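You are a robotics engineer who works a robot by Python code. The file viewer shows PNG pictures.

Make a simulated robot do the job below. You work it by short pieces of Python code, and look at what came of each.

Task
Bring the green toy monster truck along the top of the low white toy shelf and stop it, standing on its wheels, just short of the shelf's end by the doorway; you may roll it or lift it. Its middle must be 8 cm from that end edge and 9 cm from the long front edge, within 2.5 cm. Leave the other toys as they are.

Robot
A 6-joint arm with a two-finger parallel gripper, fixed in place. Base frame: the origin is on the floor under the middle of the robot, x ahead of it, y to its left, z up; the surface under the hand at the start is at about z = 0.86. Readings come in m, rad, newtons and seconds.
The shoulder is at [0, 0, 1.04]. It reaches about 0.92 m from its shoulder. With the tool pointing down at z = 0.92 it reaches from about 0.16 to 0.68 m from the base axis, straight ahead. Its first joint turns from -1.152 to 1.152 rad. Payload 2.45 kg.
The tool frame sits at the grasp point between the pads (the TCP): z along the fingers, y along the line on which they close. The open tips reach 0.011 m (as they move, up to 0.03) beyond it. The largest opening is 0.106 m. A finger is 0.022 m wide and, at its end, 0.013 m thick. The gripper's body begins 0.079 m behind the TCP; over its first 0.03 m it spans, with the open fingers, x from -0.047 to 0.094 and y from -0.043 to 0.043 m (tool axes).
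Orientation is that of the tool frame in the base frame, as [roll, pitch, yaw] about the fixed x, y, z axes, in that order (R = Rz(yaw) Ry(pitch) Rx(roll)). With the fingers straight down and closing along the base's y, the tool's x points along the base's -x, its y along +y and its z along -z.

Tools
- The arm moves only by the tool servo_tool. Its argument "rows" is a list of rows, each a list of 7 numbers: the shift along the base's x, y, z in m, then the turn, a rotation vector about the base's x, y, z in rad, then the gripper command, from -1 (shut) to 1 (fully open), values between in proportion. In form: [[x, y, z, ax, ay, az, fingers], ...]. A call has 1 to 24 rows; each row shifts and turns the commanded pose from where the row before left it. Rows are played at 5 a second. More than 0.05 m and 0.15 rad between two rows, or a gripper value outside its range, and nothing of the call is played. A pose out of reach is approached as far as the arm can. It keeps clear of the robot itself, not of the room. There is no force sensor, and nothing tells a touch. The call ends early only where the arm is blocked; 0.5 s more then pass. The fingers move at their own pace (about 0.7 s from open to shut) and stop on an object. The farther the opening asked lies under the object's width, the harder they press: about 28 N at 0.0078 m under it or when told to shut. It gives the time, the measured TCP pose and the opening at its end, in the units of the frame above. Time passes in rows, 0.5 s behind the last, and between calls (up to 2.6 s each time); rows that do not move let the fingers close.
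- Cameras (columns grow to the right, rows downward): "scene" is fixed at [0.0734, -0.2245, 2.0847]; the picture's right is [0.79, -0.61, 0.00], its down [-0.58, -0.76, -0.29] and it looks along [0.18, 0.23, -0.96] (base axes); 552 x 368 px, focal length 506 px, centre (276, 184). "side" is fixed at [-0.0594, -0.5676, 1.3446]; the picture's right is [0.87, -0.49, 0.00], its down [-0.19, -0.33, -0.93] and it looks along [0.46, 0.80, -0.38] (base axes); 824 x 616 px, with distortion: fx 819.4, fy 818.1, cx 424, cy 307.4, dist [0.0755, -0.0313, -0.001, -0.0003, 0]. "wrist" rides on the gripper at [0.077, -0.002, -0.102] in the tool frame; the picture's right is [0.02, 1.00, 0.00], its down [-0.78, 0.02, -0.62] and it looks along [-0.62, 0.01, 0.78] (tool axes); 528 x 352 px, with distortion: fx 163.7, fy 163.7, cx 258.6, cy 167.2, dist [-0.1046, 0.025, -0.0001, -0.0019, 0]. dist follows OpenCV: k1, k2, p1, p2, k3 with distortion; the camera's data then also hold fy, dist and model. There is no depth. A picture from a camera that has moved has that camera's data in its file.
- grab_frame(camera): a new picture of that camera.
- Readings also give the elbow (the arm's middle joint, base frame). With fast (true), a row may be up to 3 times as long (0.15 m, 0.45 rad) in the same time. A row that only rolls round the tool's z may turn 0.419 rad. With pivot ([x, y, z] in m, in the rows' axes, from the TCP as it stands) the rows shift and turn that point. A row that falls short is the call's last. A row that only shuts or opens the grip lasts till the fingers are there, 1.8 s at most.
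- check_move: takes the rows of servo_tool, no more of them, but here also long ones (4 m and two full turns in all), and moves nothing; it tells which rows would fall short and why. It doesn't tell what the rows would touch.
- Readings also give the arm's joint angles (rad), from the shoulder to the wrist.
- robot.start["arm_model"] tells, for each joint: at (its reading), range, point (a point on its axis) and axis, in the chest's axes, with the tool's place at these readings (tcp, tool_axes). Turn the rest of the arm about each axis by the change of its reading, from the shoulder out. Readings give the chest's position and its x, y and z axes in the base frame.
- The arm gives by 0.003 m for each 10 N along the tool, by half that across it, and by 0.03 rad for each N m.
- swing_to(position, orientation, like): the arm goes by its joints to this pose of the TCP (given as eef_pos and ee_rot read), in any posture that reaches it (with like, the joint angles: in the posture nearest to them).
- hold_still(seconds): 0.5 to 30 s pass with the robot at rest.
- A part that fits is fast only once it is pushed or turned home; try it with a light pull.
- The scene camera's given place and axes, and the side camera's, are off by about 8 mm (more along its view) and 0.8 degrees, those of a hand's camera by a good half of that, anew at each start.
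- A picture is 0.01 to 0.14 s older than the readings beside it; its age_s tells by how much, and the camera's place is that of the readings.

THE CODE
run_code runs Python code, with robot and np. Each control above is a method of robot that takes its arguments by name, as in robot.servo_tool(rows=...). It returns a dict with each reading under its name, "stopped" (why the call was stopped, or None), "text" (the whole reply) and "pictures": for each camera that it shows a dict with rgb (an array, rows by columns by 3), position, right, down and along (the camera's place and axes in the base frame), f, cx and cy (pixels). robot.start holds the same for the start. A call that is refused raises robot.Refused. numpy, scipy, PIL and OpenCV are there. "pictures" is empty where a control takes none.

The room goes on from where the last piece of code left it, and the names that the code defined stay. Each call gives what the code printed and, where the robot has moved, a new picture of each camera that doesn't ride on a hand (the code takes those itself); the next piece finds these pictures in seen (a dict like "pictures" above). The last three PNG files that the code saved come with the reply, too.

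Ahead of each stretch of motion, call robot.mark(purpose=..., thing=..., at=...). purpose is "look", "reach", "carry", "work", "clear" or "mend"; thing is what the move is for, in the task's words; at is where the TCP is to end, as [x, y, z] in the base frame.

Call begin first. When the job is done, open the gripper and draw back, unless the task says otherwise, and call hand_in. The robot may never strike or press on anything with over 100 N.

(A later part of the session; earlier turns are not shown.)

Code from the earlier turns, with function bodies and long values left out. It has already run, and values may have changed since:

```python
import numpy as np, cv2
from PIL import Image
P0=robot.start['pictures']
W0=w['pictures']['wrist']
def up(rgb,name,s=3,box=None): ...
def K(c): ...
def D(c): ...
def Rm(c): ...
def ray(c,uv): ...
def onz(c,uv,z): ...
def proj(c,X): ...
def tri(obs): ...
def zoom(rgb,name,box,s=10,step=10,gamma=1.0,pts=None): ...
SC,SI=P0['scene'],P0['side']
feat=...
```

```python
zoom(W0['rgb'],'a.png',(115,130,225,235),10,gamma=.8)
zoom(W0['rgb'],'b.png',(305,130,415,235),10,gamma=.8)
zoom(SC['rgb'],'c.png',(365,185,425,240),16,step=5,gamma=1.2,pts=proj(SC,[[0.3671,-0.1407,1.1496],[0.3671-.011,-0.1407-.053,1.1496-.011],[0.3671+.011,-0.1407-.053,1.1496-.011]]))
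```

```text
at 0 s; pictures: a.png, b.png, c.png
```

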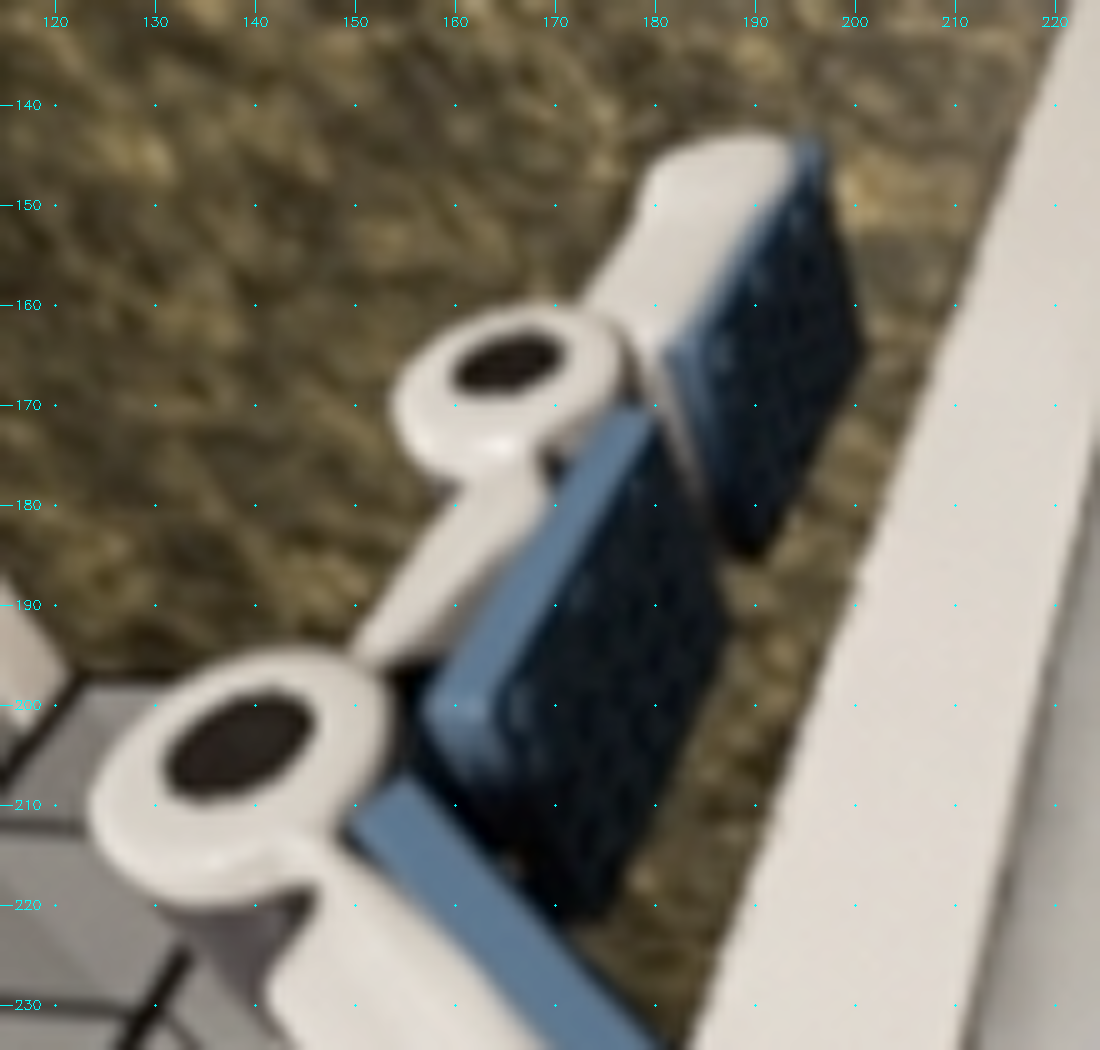

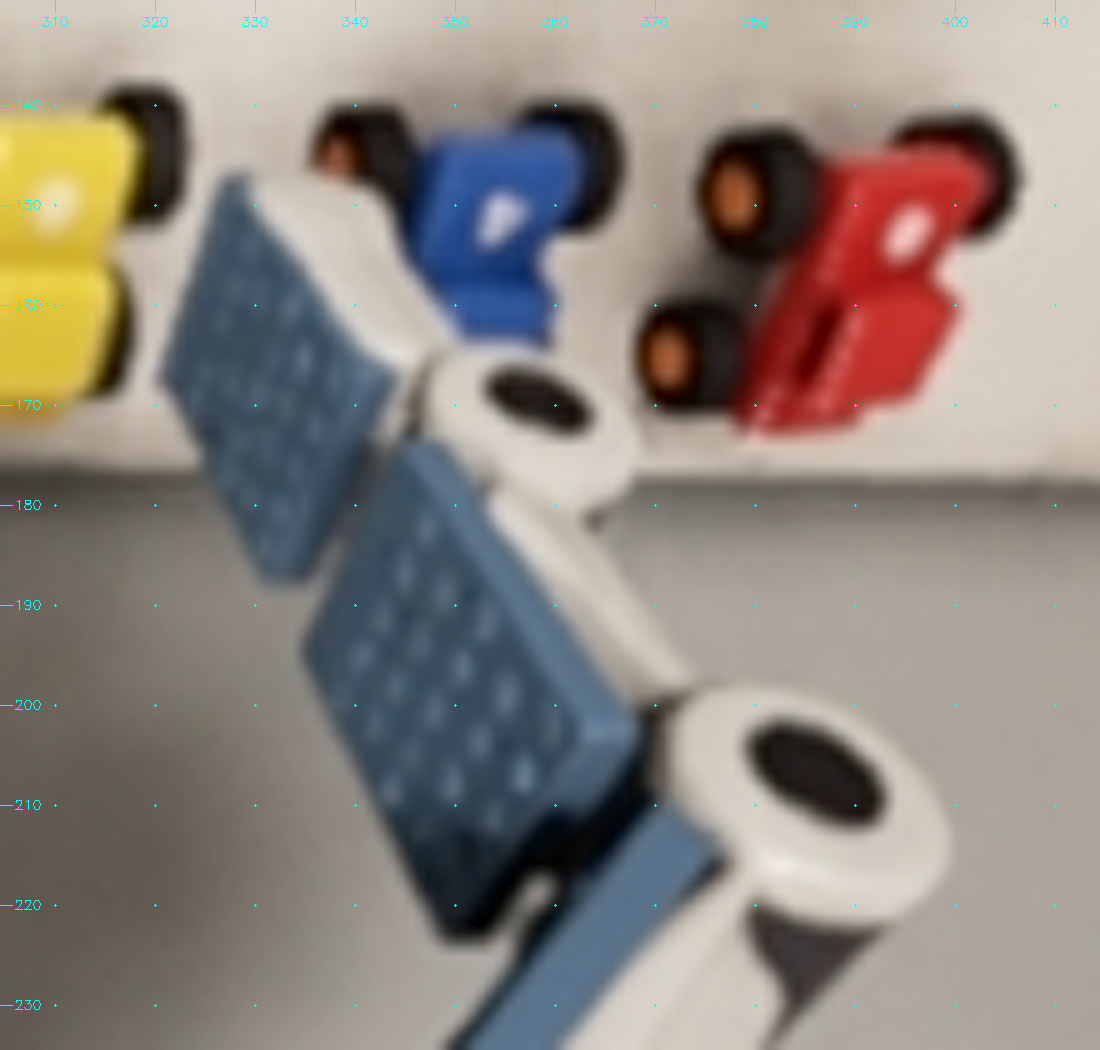

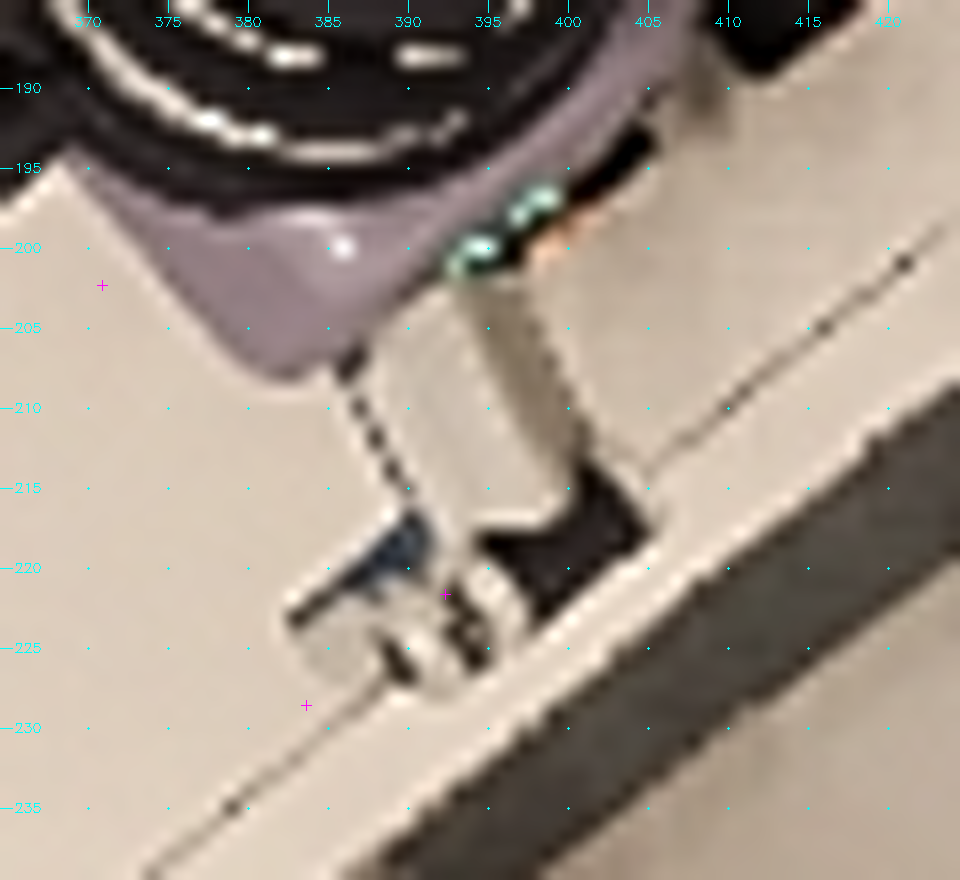

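```python
from scipy.optimize import least_squares
from scipy.spatial.transform import Rotation as Ro
from scipy.ndimage import map_coordinates
def toolT(r): return np.array(r['eef_pos']),Ro.from_euler('xyz',r['ee_rot']).as_matrix()
def edgepts(c,p0,p1,n=10,w=4,sign=0):
    g=c['rgb'].astype(float).mean(2)
    p0=np.array(p0,float);p1=np.array(p1,float);t=(p1-p0)/np.linalg.norm(p1-p0);nn=np.array([-t[1],t[0]]);out=[]
    for a in np.linspace(0,1,n):
        p=p0+a*(p1-p0);s=np.arange(-w,w+.01,.1)
        v=np.mean([map_coordinates(g,[(p+k*t)[1]+s*nn[1],(p+k*t)[0]+s*nn[0]],order=3) for k in (-2,-1,0,1,2)],0)
        d=np.gradient(v); d=np.abs(d) if sign==0 else d*sign
        out.append(p+s[np.argmax(d)]*nn)
    return np.array(out)
E={'front':[('sc',edgepts(SC,(301.5,226),(316,245),4)),('sc',edgepts(SC,(254,167),(276,195),4)),('sc',edgepts(SC,(186,81),(200,99),3)),
            ('w0',edgepts(W0,(235,39),(360,47.5),8)),('w0',edgepts(W0,(400,51),(470,54),4))],
   'end':[('sc',edgepts(SC,(346,271),(378,246),5)),('sc',edgepts(SC,(410,218),(446,190),5)),
          ('w0',edgepts(W0,(220.5,44),(226,112),6)),('si',edgepts(SI,(680,610),(816,541),6))]}
E['front'].append(('si',np.array([[500,564.0],[548.5,615.0]])))
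for nm,c,fn in (('sc',SC,'a.png'),('w0',W0,'b.png'),('si',SI,'c.png')):
    pts=np.vstack([p for k in E for n,p in E[k] if n==nm])
    zoom(c['rgb'],fn,(0,0,c['rgb'].shape[1],c['rgb'].shape[0]),3 if nm!='si' else 2,step=50,pts=pts)
```

```text
at 0 s; pictures: a.png, b.png, c.png
```

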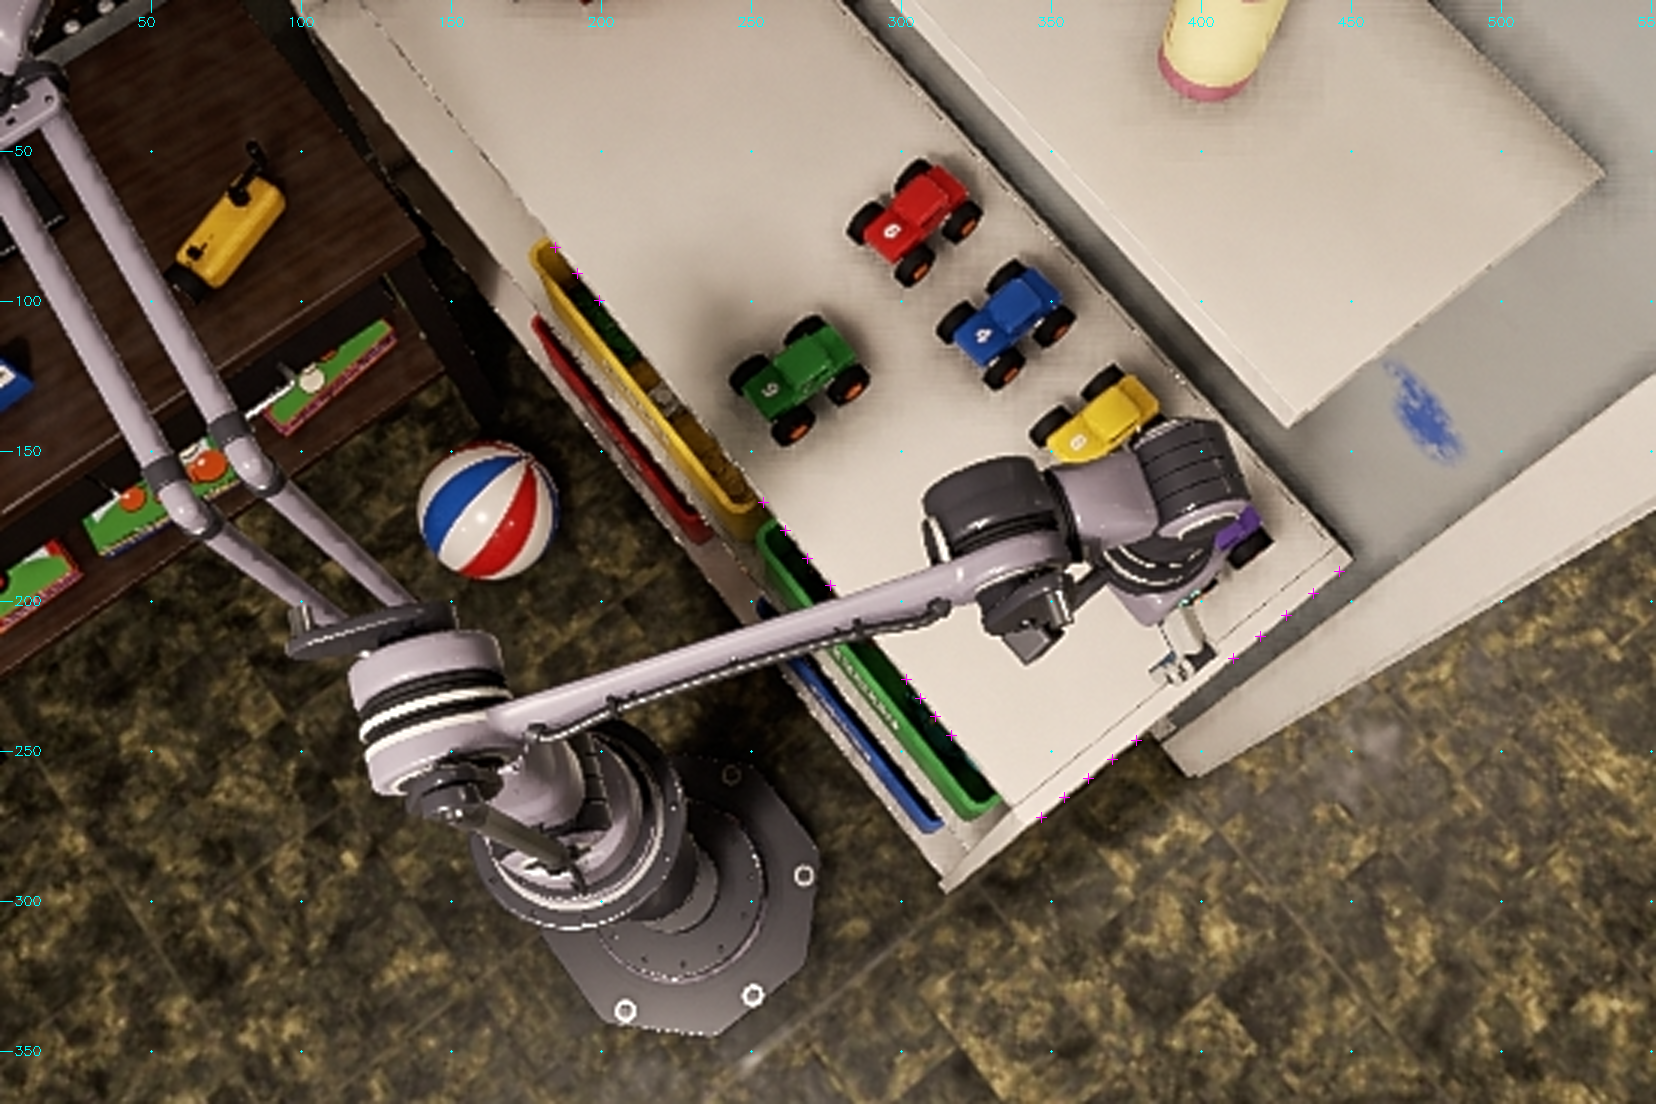

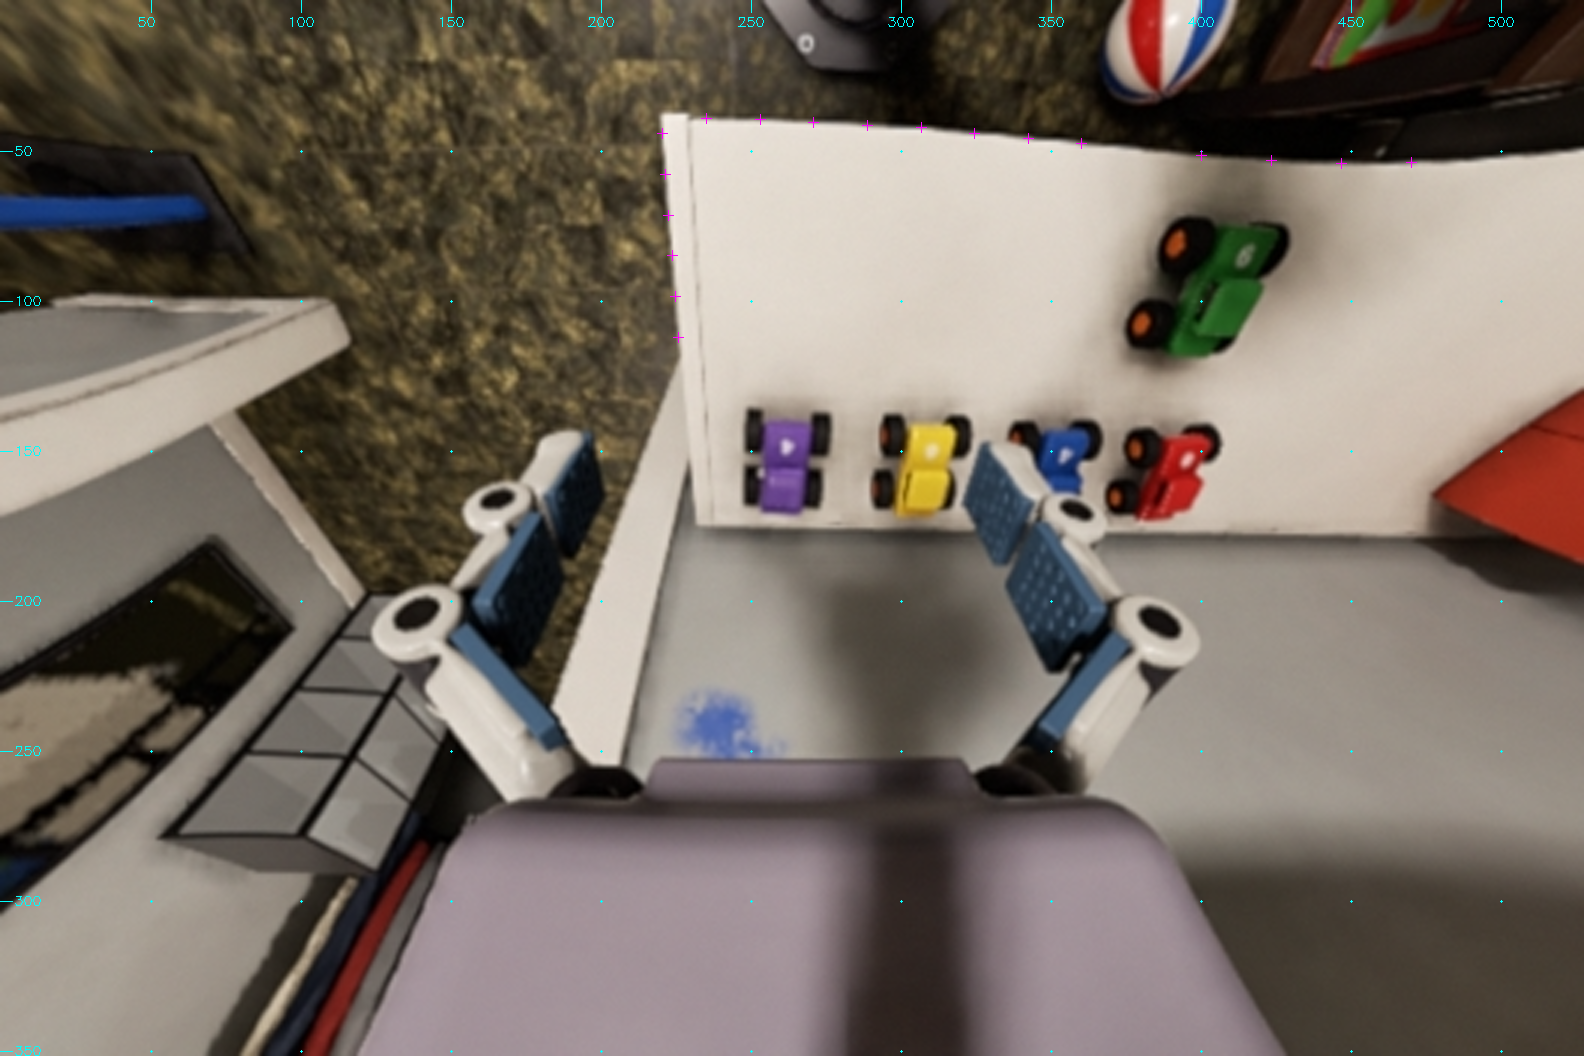

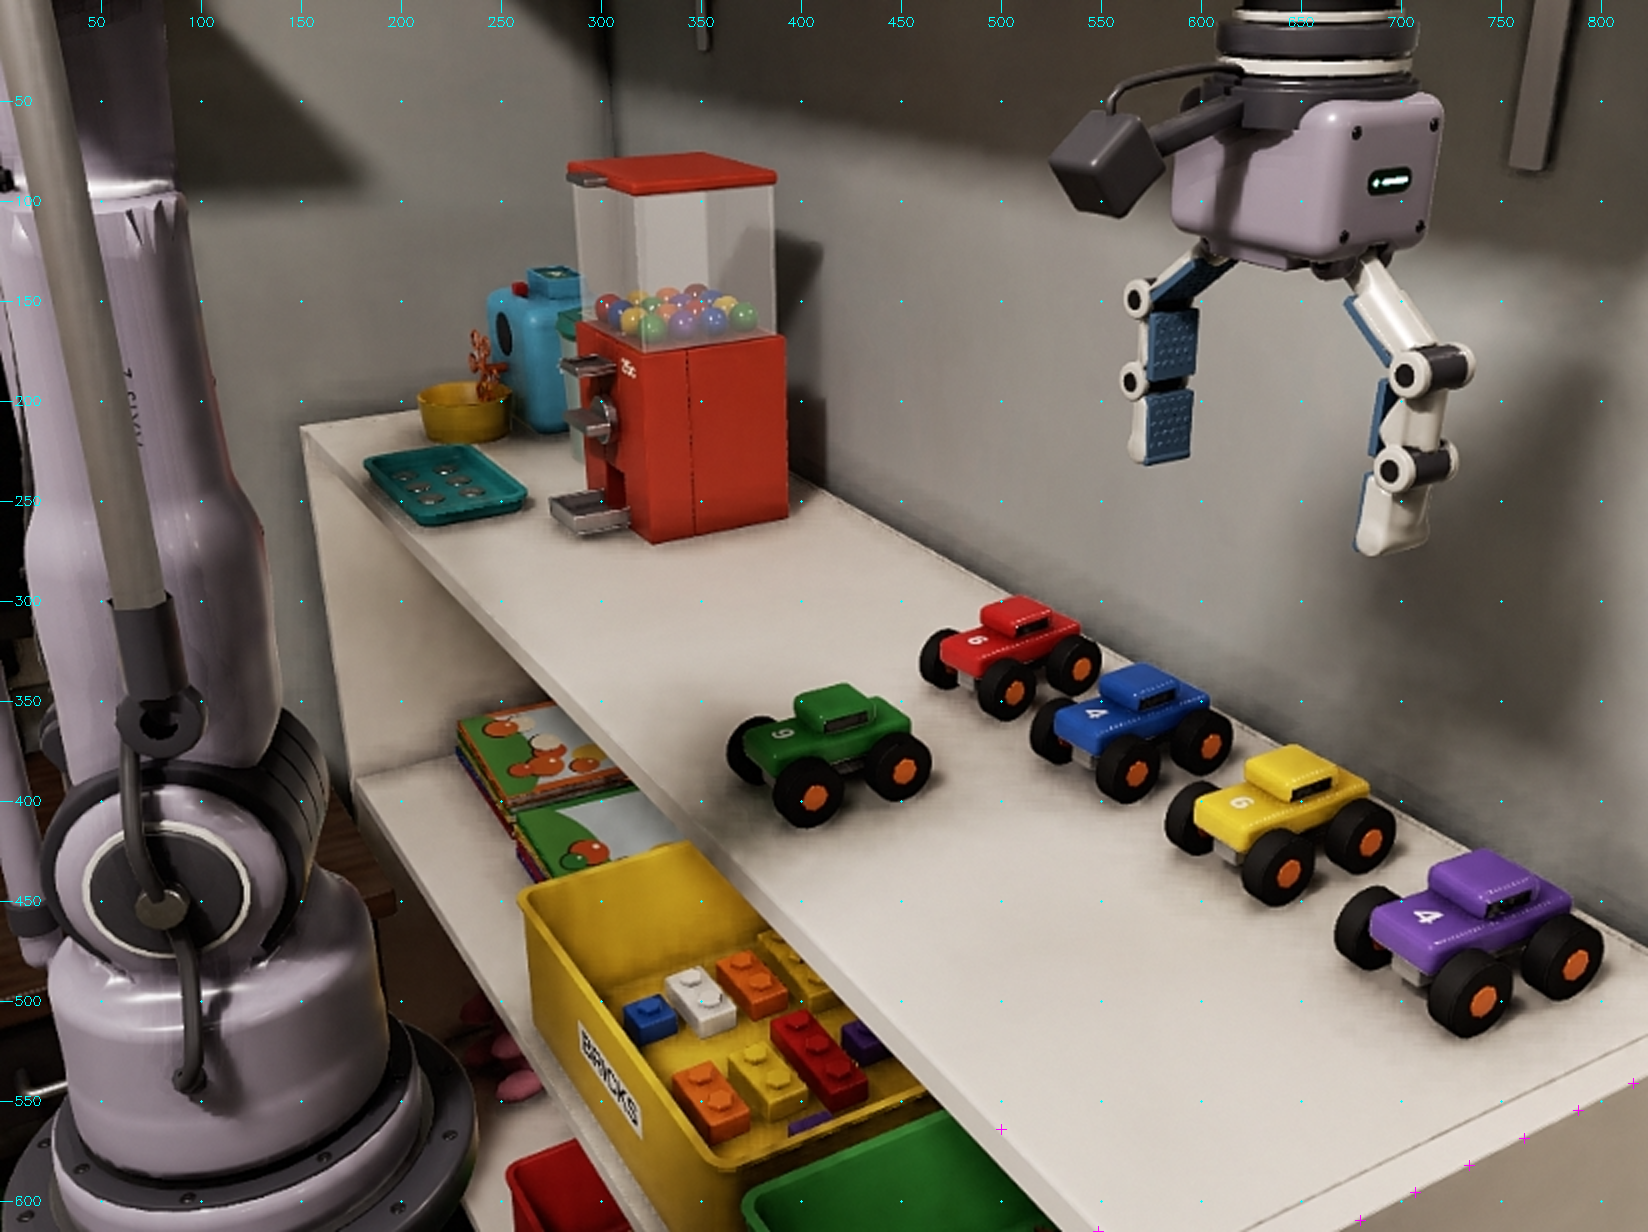

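```python
CAM={'sc':('sc',SC),'si':('si',SI),'w0':('w',W0)}
POSE={0:toolT(robot.start)}
def corr(c,d):
    R=Rm(c); R2=Ro.from_rotvec(d[3:]).as_matrix()@R
    o=dict(c); o['position']=np.array(c['position'])+R.T@d[:3]; o['right'],o['down'],o['along']=R2; return o
PT={'gF':{'sc':(265.5,143.5),'si':(407,398.4),'w0':(391.5,80.7)},
'gR':{'sc':(284,129.9),'si':(451.9,385.1),'w0':(379.9,107.3)},
'g6':{'sc':(256.3,129.3),'si':(391,366.2),'w0':(414.6,85)},
'rF':{'sc':(306.7,89.8),'si':(507,346),'w0':(378,149.2)},
'rR':{'sc':(322.4,75.6),'si':(540.5,334),'w0':(371.2,165.4)},
'r6':{'sc':(297,76.5),'si':(488.5,319.8),'w0':(395.3,152.8)},
'bF':{'sc':(336.3,124.3),'si':(568.2,386.4)},
'bR':{'sc':(353,110.3),'si':(605.1,372.5)},
'b4':{'sc':(327.4,111.2),'si':(548,356.3),'w0':(354.6,151.3)},
'y6':{'sc':(359,146.8),'si':(620.7,400.8),'w0':(310,149.8)},
'yF':{'si':(644.1,436.1),'w0':(294,144.7)},
'yR':{'si':(685.1,420.8),'w0':(291.3,162.5)},
'p4':{'si':(713.7,458),'w0':(262,148.3)},
'cornB':{'sc':(450.7,186),'w0':(231.7,174.6)},
'cornF':{'sc':(340.3,274),'w0':(220,37.3)},
}
# tool marks: (pose, kind, side sign, cam, uv)
TM=[(0,'lo',-1,'w0',(165.3,165.9)),(0,'lo',-1,'si',(694,235.5)),(0,'lo',-1,'sc',(389.3,226)),
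(0,'lo',1,'w0',(358.3,169.6)),(0,'lo',1,'si',(564.7,190.3)),
(0,'up',-1,'w0',(138.4,204.2)),(0,'up',-1,'si',(701.5,187)),(0,'up',-1,'sc',(393.5,223.5)),
(0,'up',1,'w0',(386,206.8)),(0,'up',1,'si',(566.3,149.3)),
(0,'tn',-1,'w0',(196.5,143.5)),(0,'tn',-1,'si',(676.5,274.5)),(0,'tn',-1,'sc',(382.5,223.3)),(0,'tf',-1,'w0',(201,164)),
(0,'tn',1,'w0',(327,147.3)),(0,'tn',1,'si',(573,232)),(0,'tf',1,'w0',(320.5,167)),(0,'tf',1,'si',(594.3,228))]
def solve(verbose=True):
    names=list(PT)
    X0=np.array([tri([(CAM[c][1],np.array(uv)) for c,uv in PT[n].items()])[0] for n in names])
    x0=np.r_[np.zeros(18),[.015,.063,-.02],[.015,.063,-.05],[.011,.053,.011],[.26,-.22,0,.86],X0.ravel()]
    def unpack(x):
        d={'sc':x[0:6],'si':x[6:12],'w':x[12:18]}
        C={k:corr(c,d[t]) for k,(t,c) in CAM.items()}
        M={'lo':x[18:21],'up':x[21:24],'tn':x[24:27],'tf':x[24:27]*[-1,1,1]}
        return d,C,M,x[27:31],dict(zip(names,x[31:].reshape(-1,3)))
    def res(x,pr=False):
        d,C,M,S,X=unpack(x); r=[]
        for t,s in (('sc',1),('si',1),('w',.55)):
            r+=list(d[t][:3]/(np.array([.006,.006,.010])*s))+list(d[t][3:]/(np.radians(.6)*s))
        for n in names:
            for c,uv in PT[n].items():
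                e=proj(C[c],X[n])[0]-uv; r+=list(e/.5)
                if pr and np.abs(e).max()>.8: print(n,c,e.round(1))
        for p,k,s,c,uv in TM:
            o,R=POSE[p]; e=proj(C[c],o+R@(M[k]*[1,s,1]))[0]-uv; r+=list(e/(1 if k[0]=='t' else .6))
            if pr and np.abs(e).max()>.8: print(p,k,s,c,e.round(1))
        r+=list((M['tn']-[.011,.053,.011])/[.001,.0007,.001])
        u=np.array([np.cos(S[2]),np.sin(S[2])]);v=np.array([-u[1],u[0]])
        for k,ax in (('front',u),('end',v)):
            for c,pts in E[k]:
                e=[(onz(C[c],p,S[3])[:2]-S[:2])@ax for p in pts]; r+=list(np.array(e)/.002)
                if pr: print(k,c,(np.array(e)*1e3).round(1))
        r+=[(X['cornB'][2]-S[3])/.002,(X['cornF'][2]-S[3])/.002,(X['gF'][2]-X['gR'][2])/.0005,(X['rF'][2]-X['rR'][2])/.0005,(X['bF'][2]-X['bR'][2])/.0005,(X['yF'][2]-X['yR'][2])/.0005,(S[3]-.86)/.006]
        r+=[(X[a][2]-X['gF'][2])/.002 for a in ('rF','bF','yF')]
        return np.array(r)
    s=least_squares(res,x0,loss='soft_l1',x_scale=.01)
    d,C,M,S,X=unpack(s.x)
    if verbose:
        res(s.x,True); print('cost',s.cost)
        for k in d: print(k,(d[k][:3]*1e3).round(1),np.degrees(d[k][3:]).round(2))
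        print(M);print('shelf',S)
        for n in X: print(n,X[n].round(4))
    return d,C,M,S,X
dC,C,M,S,X=solve()
```

```text
cornF sc [0.3 1. ]
front sc [-1.2 -1.3 -1.4 -1.3]
front sc [-0.9 -1.1 -1.1 -1.1]
front sc [-0.5 -0.7 -0.5]
front w0 [ 0.1 -0.1  0.4  0.4  0.1  0.8  0.9  0.9]
front w0 [1.3 1.3 1.5 1.3]
front si [1.9 0.7]
end sc [-0.5 -0.3 -0.8 -0.4 -0.7]
end sc [0.6 0.4 0.5 0.5 0.3]
end w0 [ 0.6  0.4  0.3  0.1  0.3 -0.7]
end si [ 0.2  0.2 -0.1 -0.2 -0.2 -0.3]
cost 16.315838272473563
sc [ 0.5 -1.6  5.7] [ 0.63 -0.25 -0.13]
si [-0.4  2.2  8.8] [ 0.97 -0.58 -0.46]
w [-4.3  0.8 -1.4] [ 0.34 -0.53  0.22]
{'lo': array([ 0.01227597,  0.06563365, -0.02031715]), 'up': array([ 0.01246631,  0.0663479 , -0.05254154]), 'tn': array([0.01067507, 0.05381765, 0.01091047]), 'tf': array([-0.01067507,  0.05381765,  0.01091047])}
shelf [ 0.28212775 -0.22157877  0.00529461  0.85782903]
gF [0.3362 0.1507 0.8794]
gR [0.3964 0.1511 0.8794]
g6 [0.3363 0.1877 0.9038]
rF [0.5129 0.2036 0.8795]
rR [0.5719 0.2104 0.8795]
r6 [0.5081 0.2399 0.9035]
bF [0.512  0.0811 0.8788]
bR [0.5716 0.0853 0.8788]
b4 [0.5086 0.1166 0.9032]
y6 [ 0.5093 -0.0056  0.9028]
yF [ 0.509  -0.0434  0.8797]
yR [ 0.5685 -0.0424  0.8796]
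p4 [ 0.5087 -0.13    0.903 ]
cornB [ 0.6402 -0.2194  0.8576]
cornF [ 0.2794 -0.2188  0.8586]
at 0 s; pictures: none, as the robot has not moved
```

```python
def onplane(c,uv,ax,val):
    d=ray(c,uv);o=np.array(c['position']);return o+d*(val-o[ax])/d[ax]
b=onplane(C['sc'],(534.5,58),0,.645);print('wall shelf back',b,'front',onz(C['sc'],(430,141),b[2]))
def box(c0,c1):
    P=np.array([[x,y,z] for x in (c0[0],c1[0]) for y in (c0[1],c1[1]) for z in (c0[2],c1[2])])
    return [np.linspace(P[i],P[j],8) for i in range(8) for j in range(i) if bin(i^j).count('1')==1]
def truck(cx,cy,z0,yaw=0):
    L=box((-.047,-.02,.030),(.047,.02,.046))+box((-.015,-.0175,.046),(.023,.0175,.060))
    t=np.linspace(0,2*np.pi,30)
    for x in (-.03,.03):
        for y in (-.036,-.022,.022,.036): L.append(np.c_[x+.021*np.cos(t),y+0*t,.021+.021*np.sin(t)])
    R=Ro.from_euler('z',yaw).as_matrix()
    return [l@R.T+[cx,cy,z0] for l in L]
def overlay(c,lines,name,bx,s):
    x0,y0,x1,y1=bx
    im=cv2.resize((255*(c['rgb'][y0:y1,x0:x1]/255.)**.7).astype(np.uint8),None,fx=s,fy=s,interpolation=cv2.INTER_CUBIC)
    for l in lines:
        p=((proj(c,l)-[x0,y0]+.5)*s).astype(np.int32); cv2.polylines(im,[p],False,(255,0,255),1,cv2.LINE_AA)
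    Image.fromarray(im).save(name)
T=truck(.3663,.1875,.858,.007)
overlay(C['sc'],T,'a.png',(230,90,305,160),12);overlay(C['si'],T,'b.png',(350,330,480,425),10);overlay(C['w0'],T,'c.png',(365,60,440,130),12)
```

```text
wall shelf back [ 0.645      -0.14878799  1.38056192] front [ 0.42256073 -0.15081489  1.38056192]
at 0 s; pictures: a.png, b.png, c.png
```

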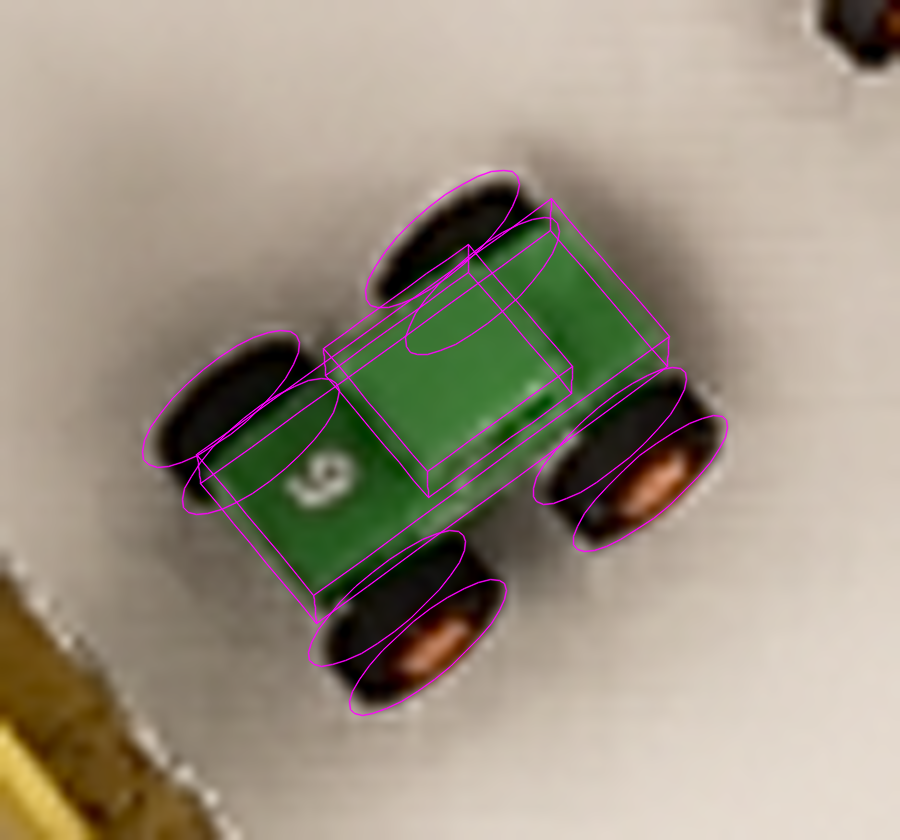

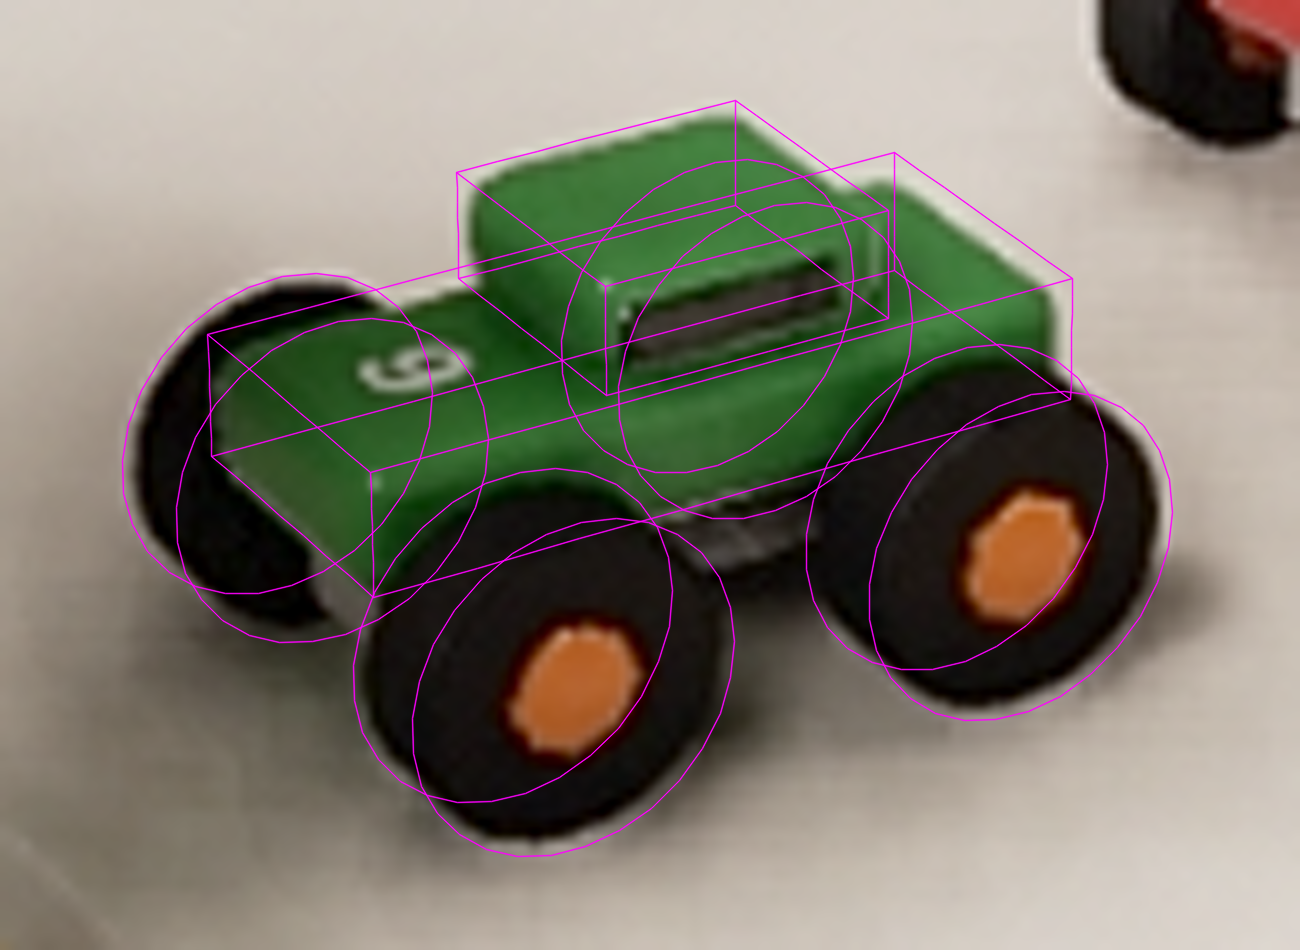

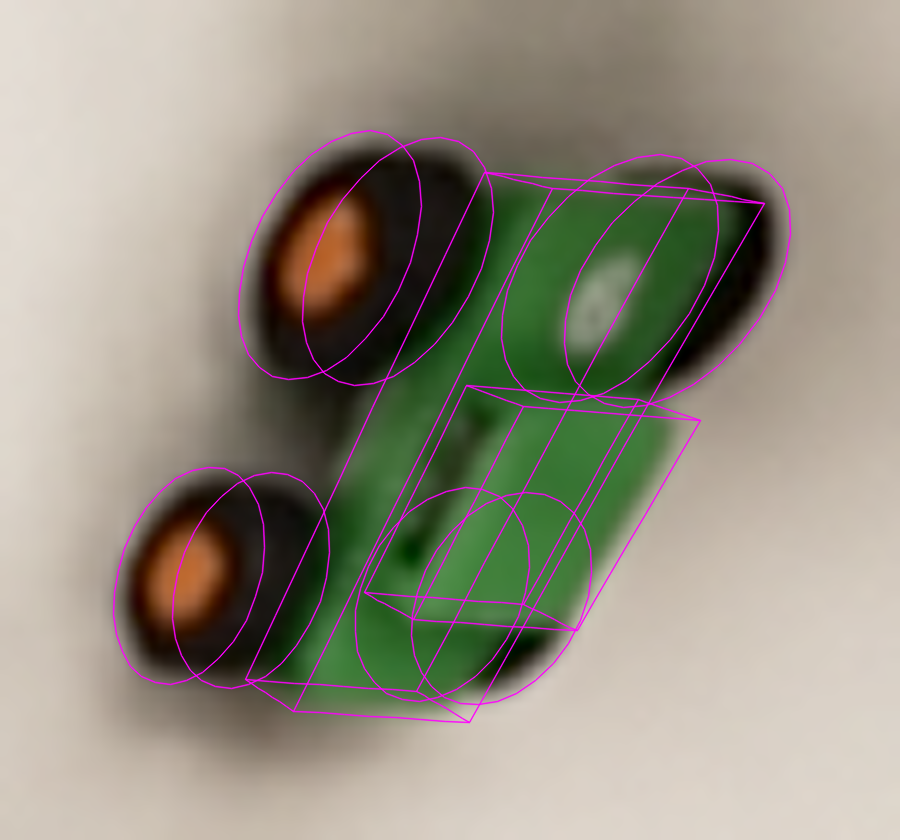

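```python
cmd=np.array(robot.start['eef_pos'],float); gcmd=1.0
def g_of(w): return 2*w/.106-1
def bez(P,n=400):
    P=np.array(P,float);t=np.linspace(0,1,n)[:,None,None];Q=np.repeat(P[None],n,0)
    while Q.shape[1]>1: Q=Q[:,:-1]*(1-t)+Q[:,1:]*t
    return Q[:,0]
def mkrows(path,n,g1=None,rot=(0,0,0),gspan=(0,1)):
    s=np.r_[0,np.cumsum(np.linalg.norm(np.diff(path,axis=0),axis=1))]
    t=np.linspace(0,1,n+1); u=.75*(1-np.cos(np.pi*t))/2+.25*t
    P=np.c_[[np.interp(u*s[-1],s,path[:,k]) for k in range(3)]].T
    g1=gcmd if g1 is None else g1
    a=np.clip((t-gspan[0])/(gspan[1]-gspan[0]),0,1); g=gcmd+(g1-gcmd)*a
    return [[*map(float,P[i+1]-P[i]),*map(float,np.array(rot)*(u[i+1]-u[i])),float(g[i+1])] for i in range(n)]
def play(rows):
    global cmd,gcmd
    r=robot.servo_tool(rows=rows); cmd=cmd+np.array(rows)[:,:3].sum(0); gcmd=rows[-1][6]
    print(r['stopped'],r['eef_pos'],r['ee_rot'],r['finger_gap'],'cmd',cmd.round(4)); return r
hov=[.3663,.187,.972]
rows=mkrows(bez([cmd,(.350,-.10,1.03),(.364,.187,1.05),hov]),13,g_of(.064),gspan=(.2,.85))
print(np.linalg.norm(np.array(rows)[:,:3],axis=1).max())
ck=robot.check_move(rows=rows);print(ck['text'])
```

```text
0.04279294870728297
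every row is in reach
at 0 s; pictures: scene, side
```

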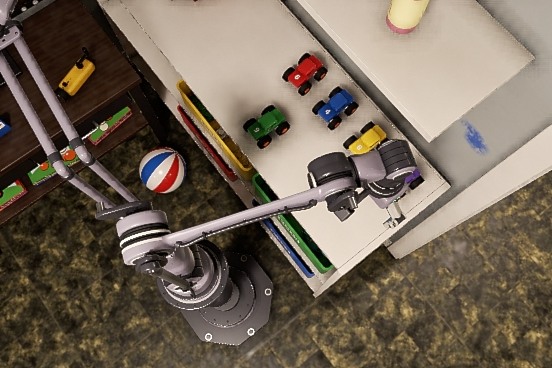

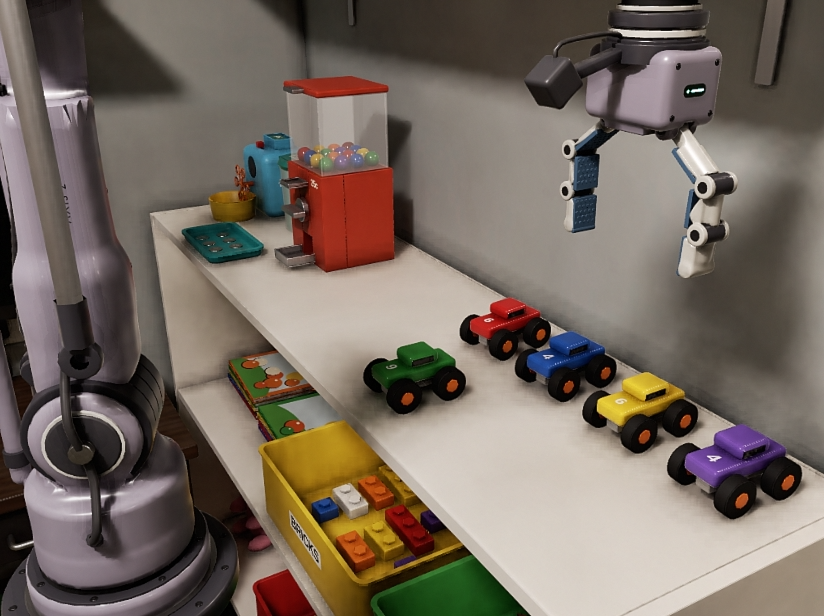

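```python
robot.mark(purpose='reach',thing='green toy monster truck',at=hov)
r1=play(rows)
W1=robot.grab_frame(camera='wrist')['pictures']['wrist']
SI1=robot.grab_frame(camera='side')['pictures']['side']
def truck(cx,cy,z0,yaw=0):
    L=box((-.046,-.0195,.0285),(.046,.0195,.0435))+box((-.014,-.017,.0435),(.022,.017,.057))
    t=np.linspace(0,2*np.pi,30)
    for x in (-.03,.03):
        for y in (-.0355,-.0215,.0215,.0355): L.append(np.c_[x+.019*np.cos(t),y+0*t,.019+.019*np.sin(t)])
    R=Ro.from_euler('z',yaw).as_matrix()
    return [l@R.T+[cx,cy,z0] for l in L]
T=truck(.3663,.187,.860,.007)
overlay(corr(W1,dC['w']),T,'a.png',(170,60,360,240),6)
zoom(W1['rgb'],'b.png',(170,60,360,240),6,gamma=.8)
zoom(SI1['rgb'],'c.png',(340,220,490,425),6,gamma=.8)
```

```text
None [0.3653, 0.1868, 0.9731] [3.14, 0.0, 3.136] 0.0641 cmd [0.3663 0.187  0.972 ]
at 3 s; pictures: scene, side, a.png, b.png, c.png
```

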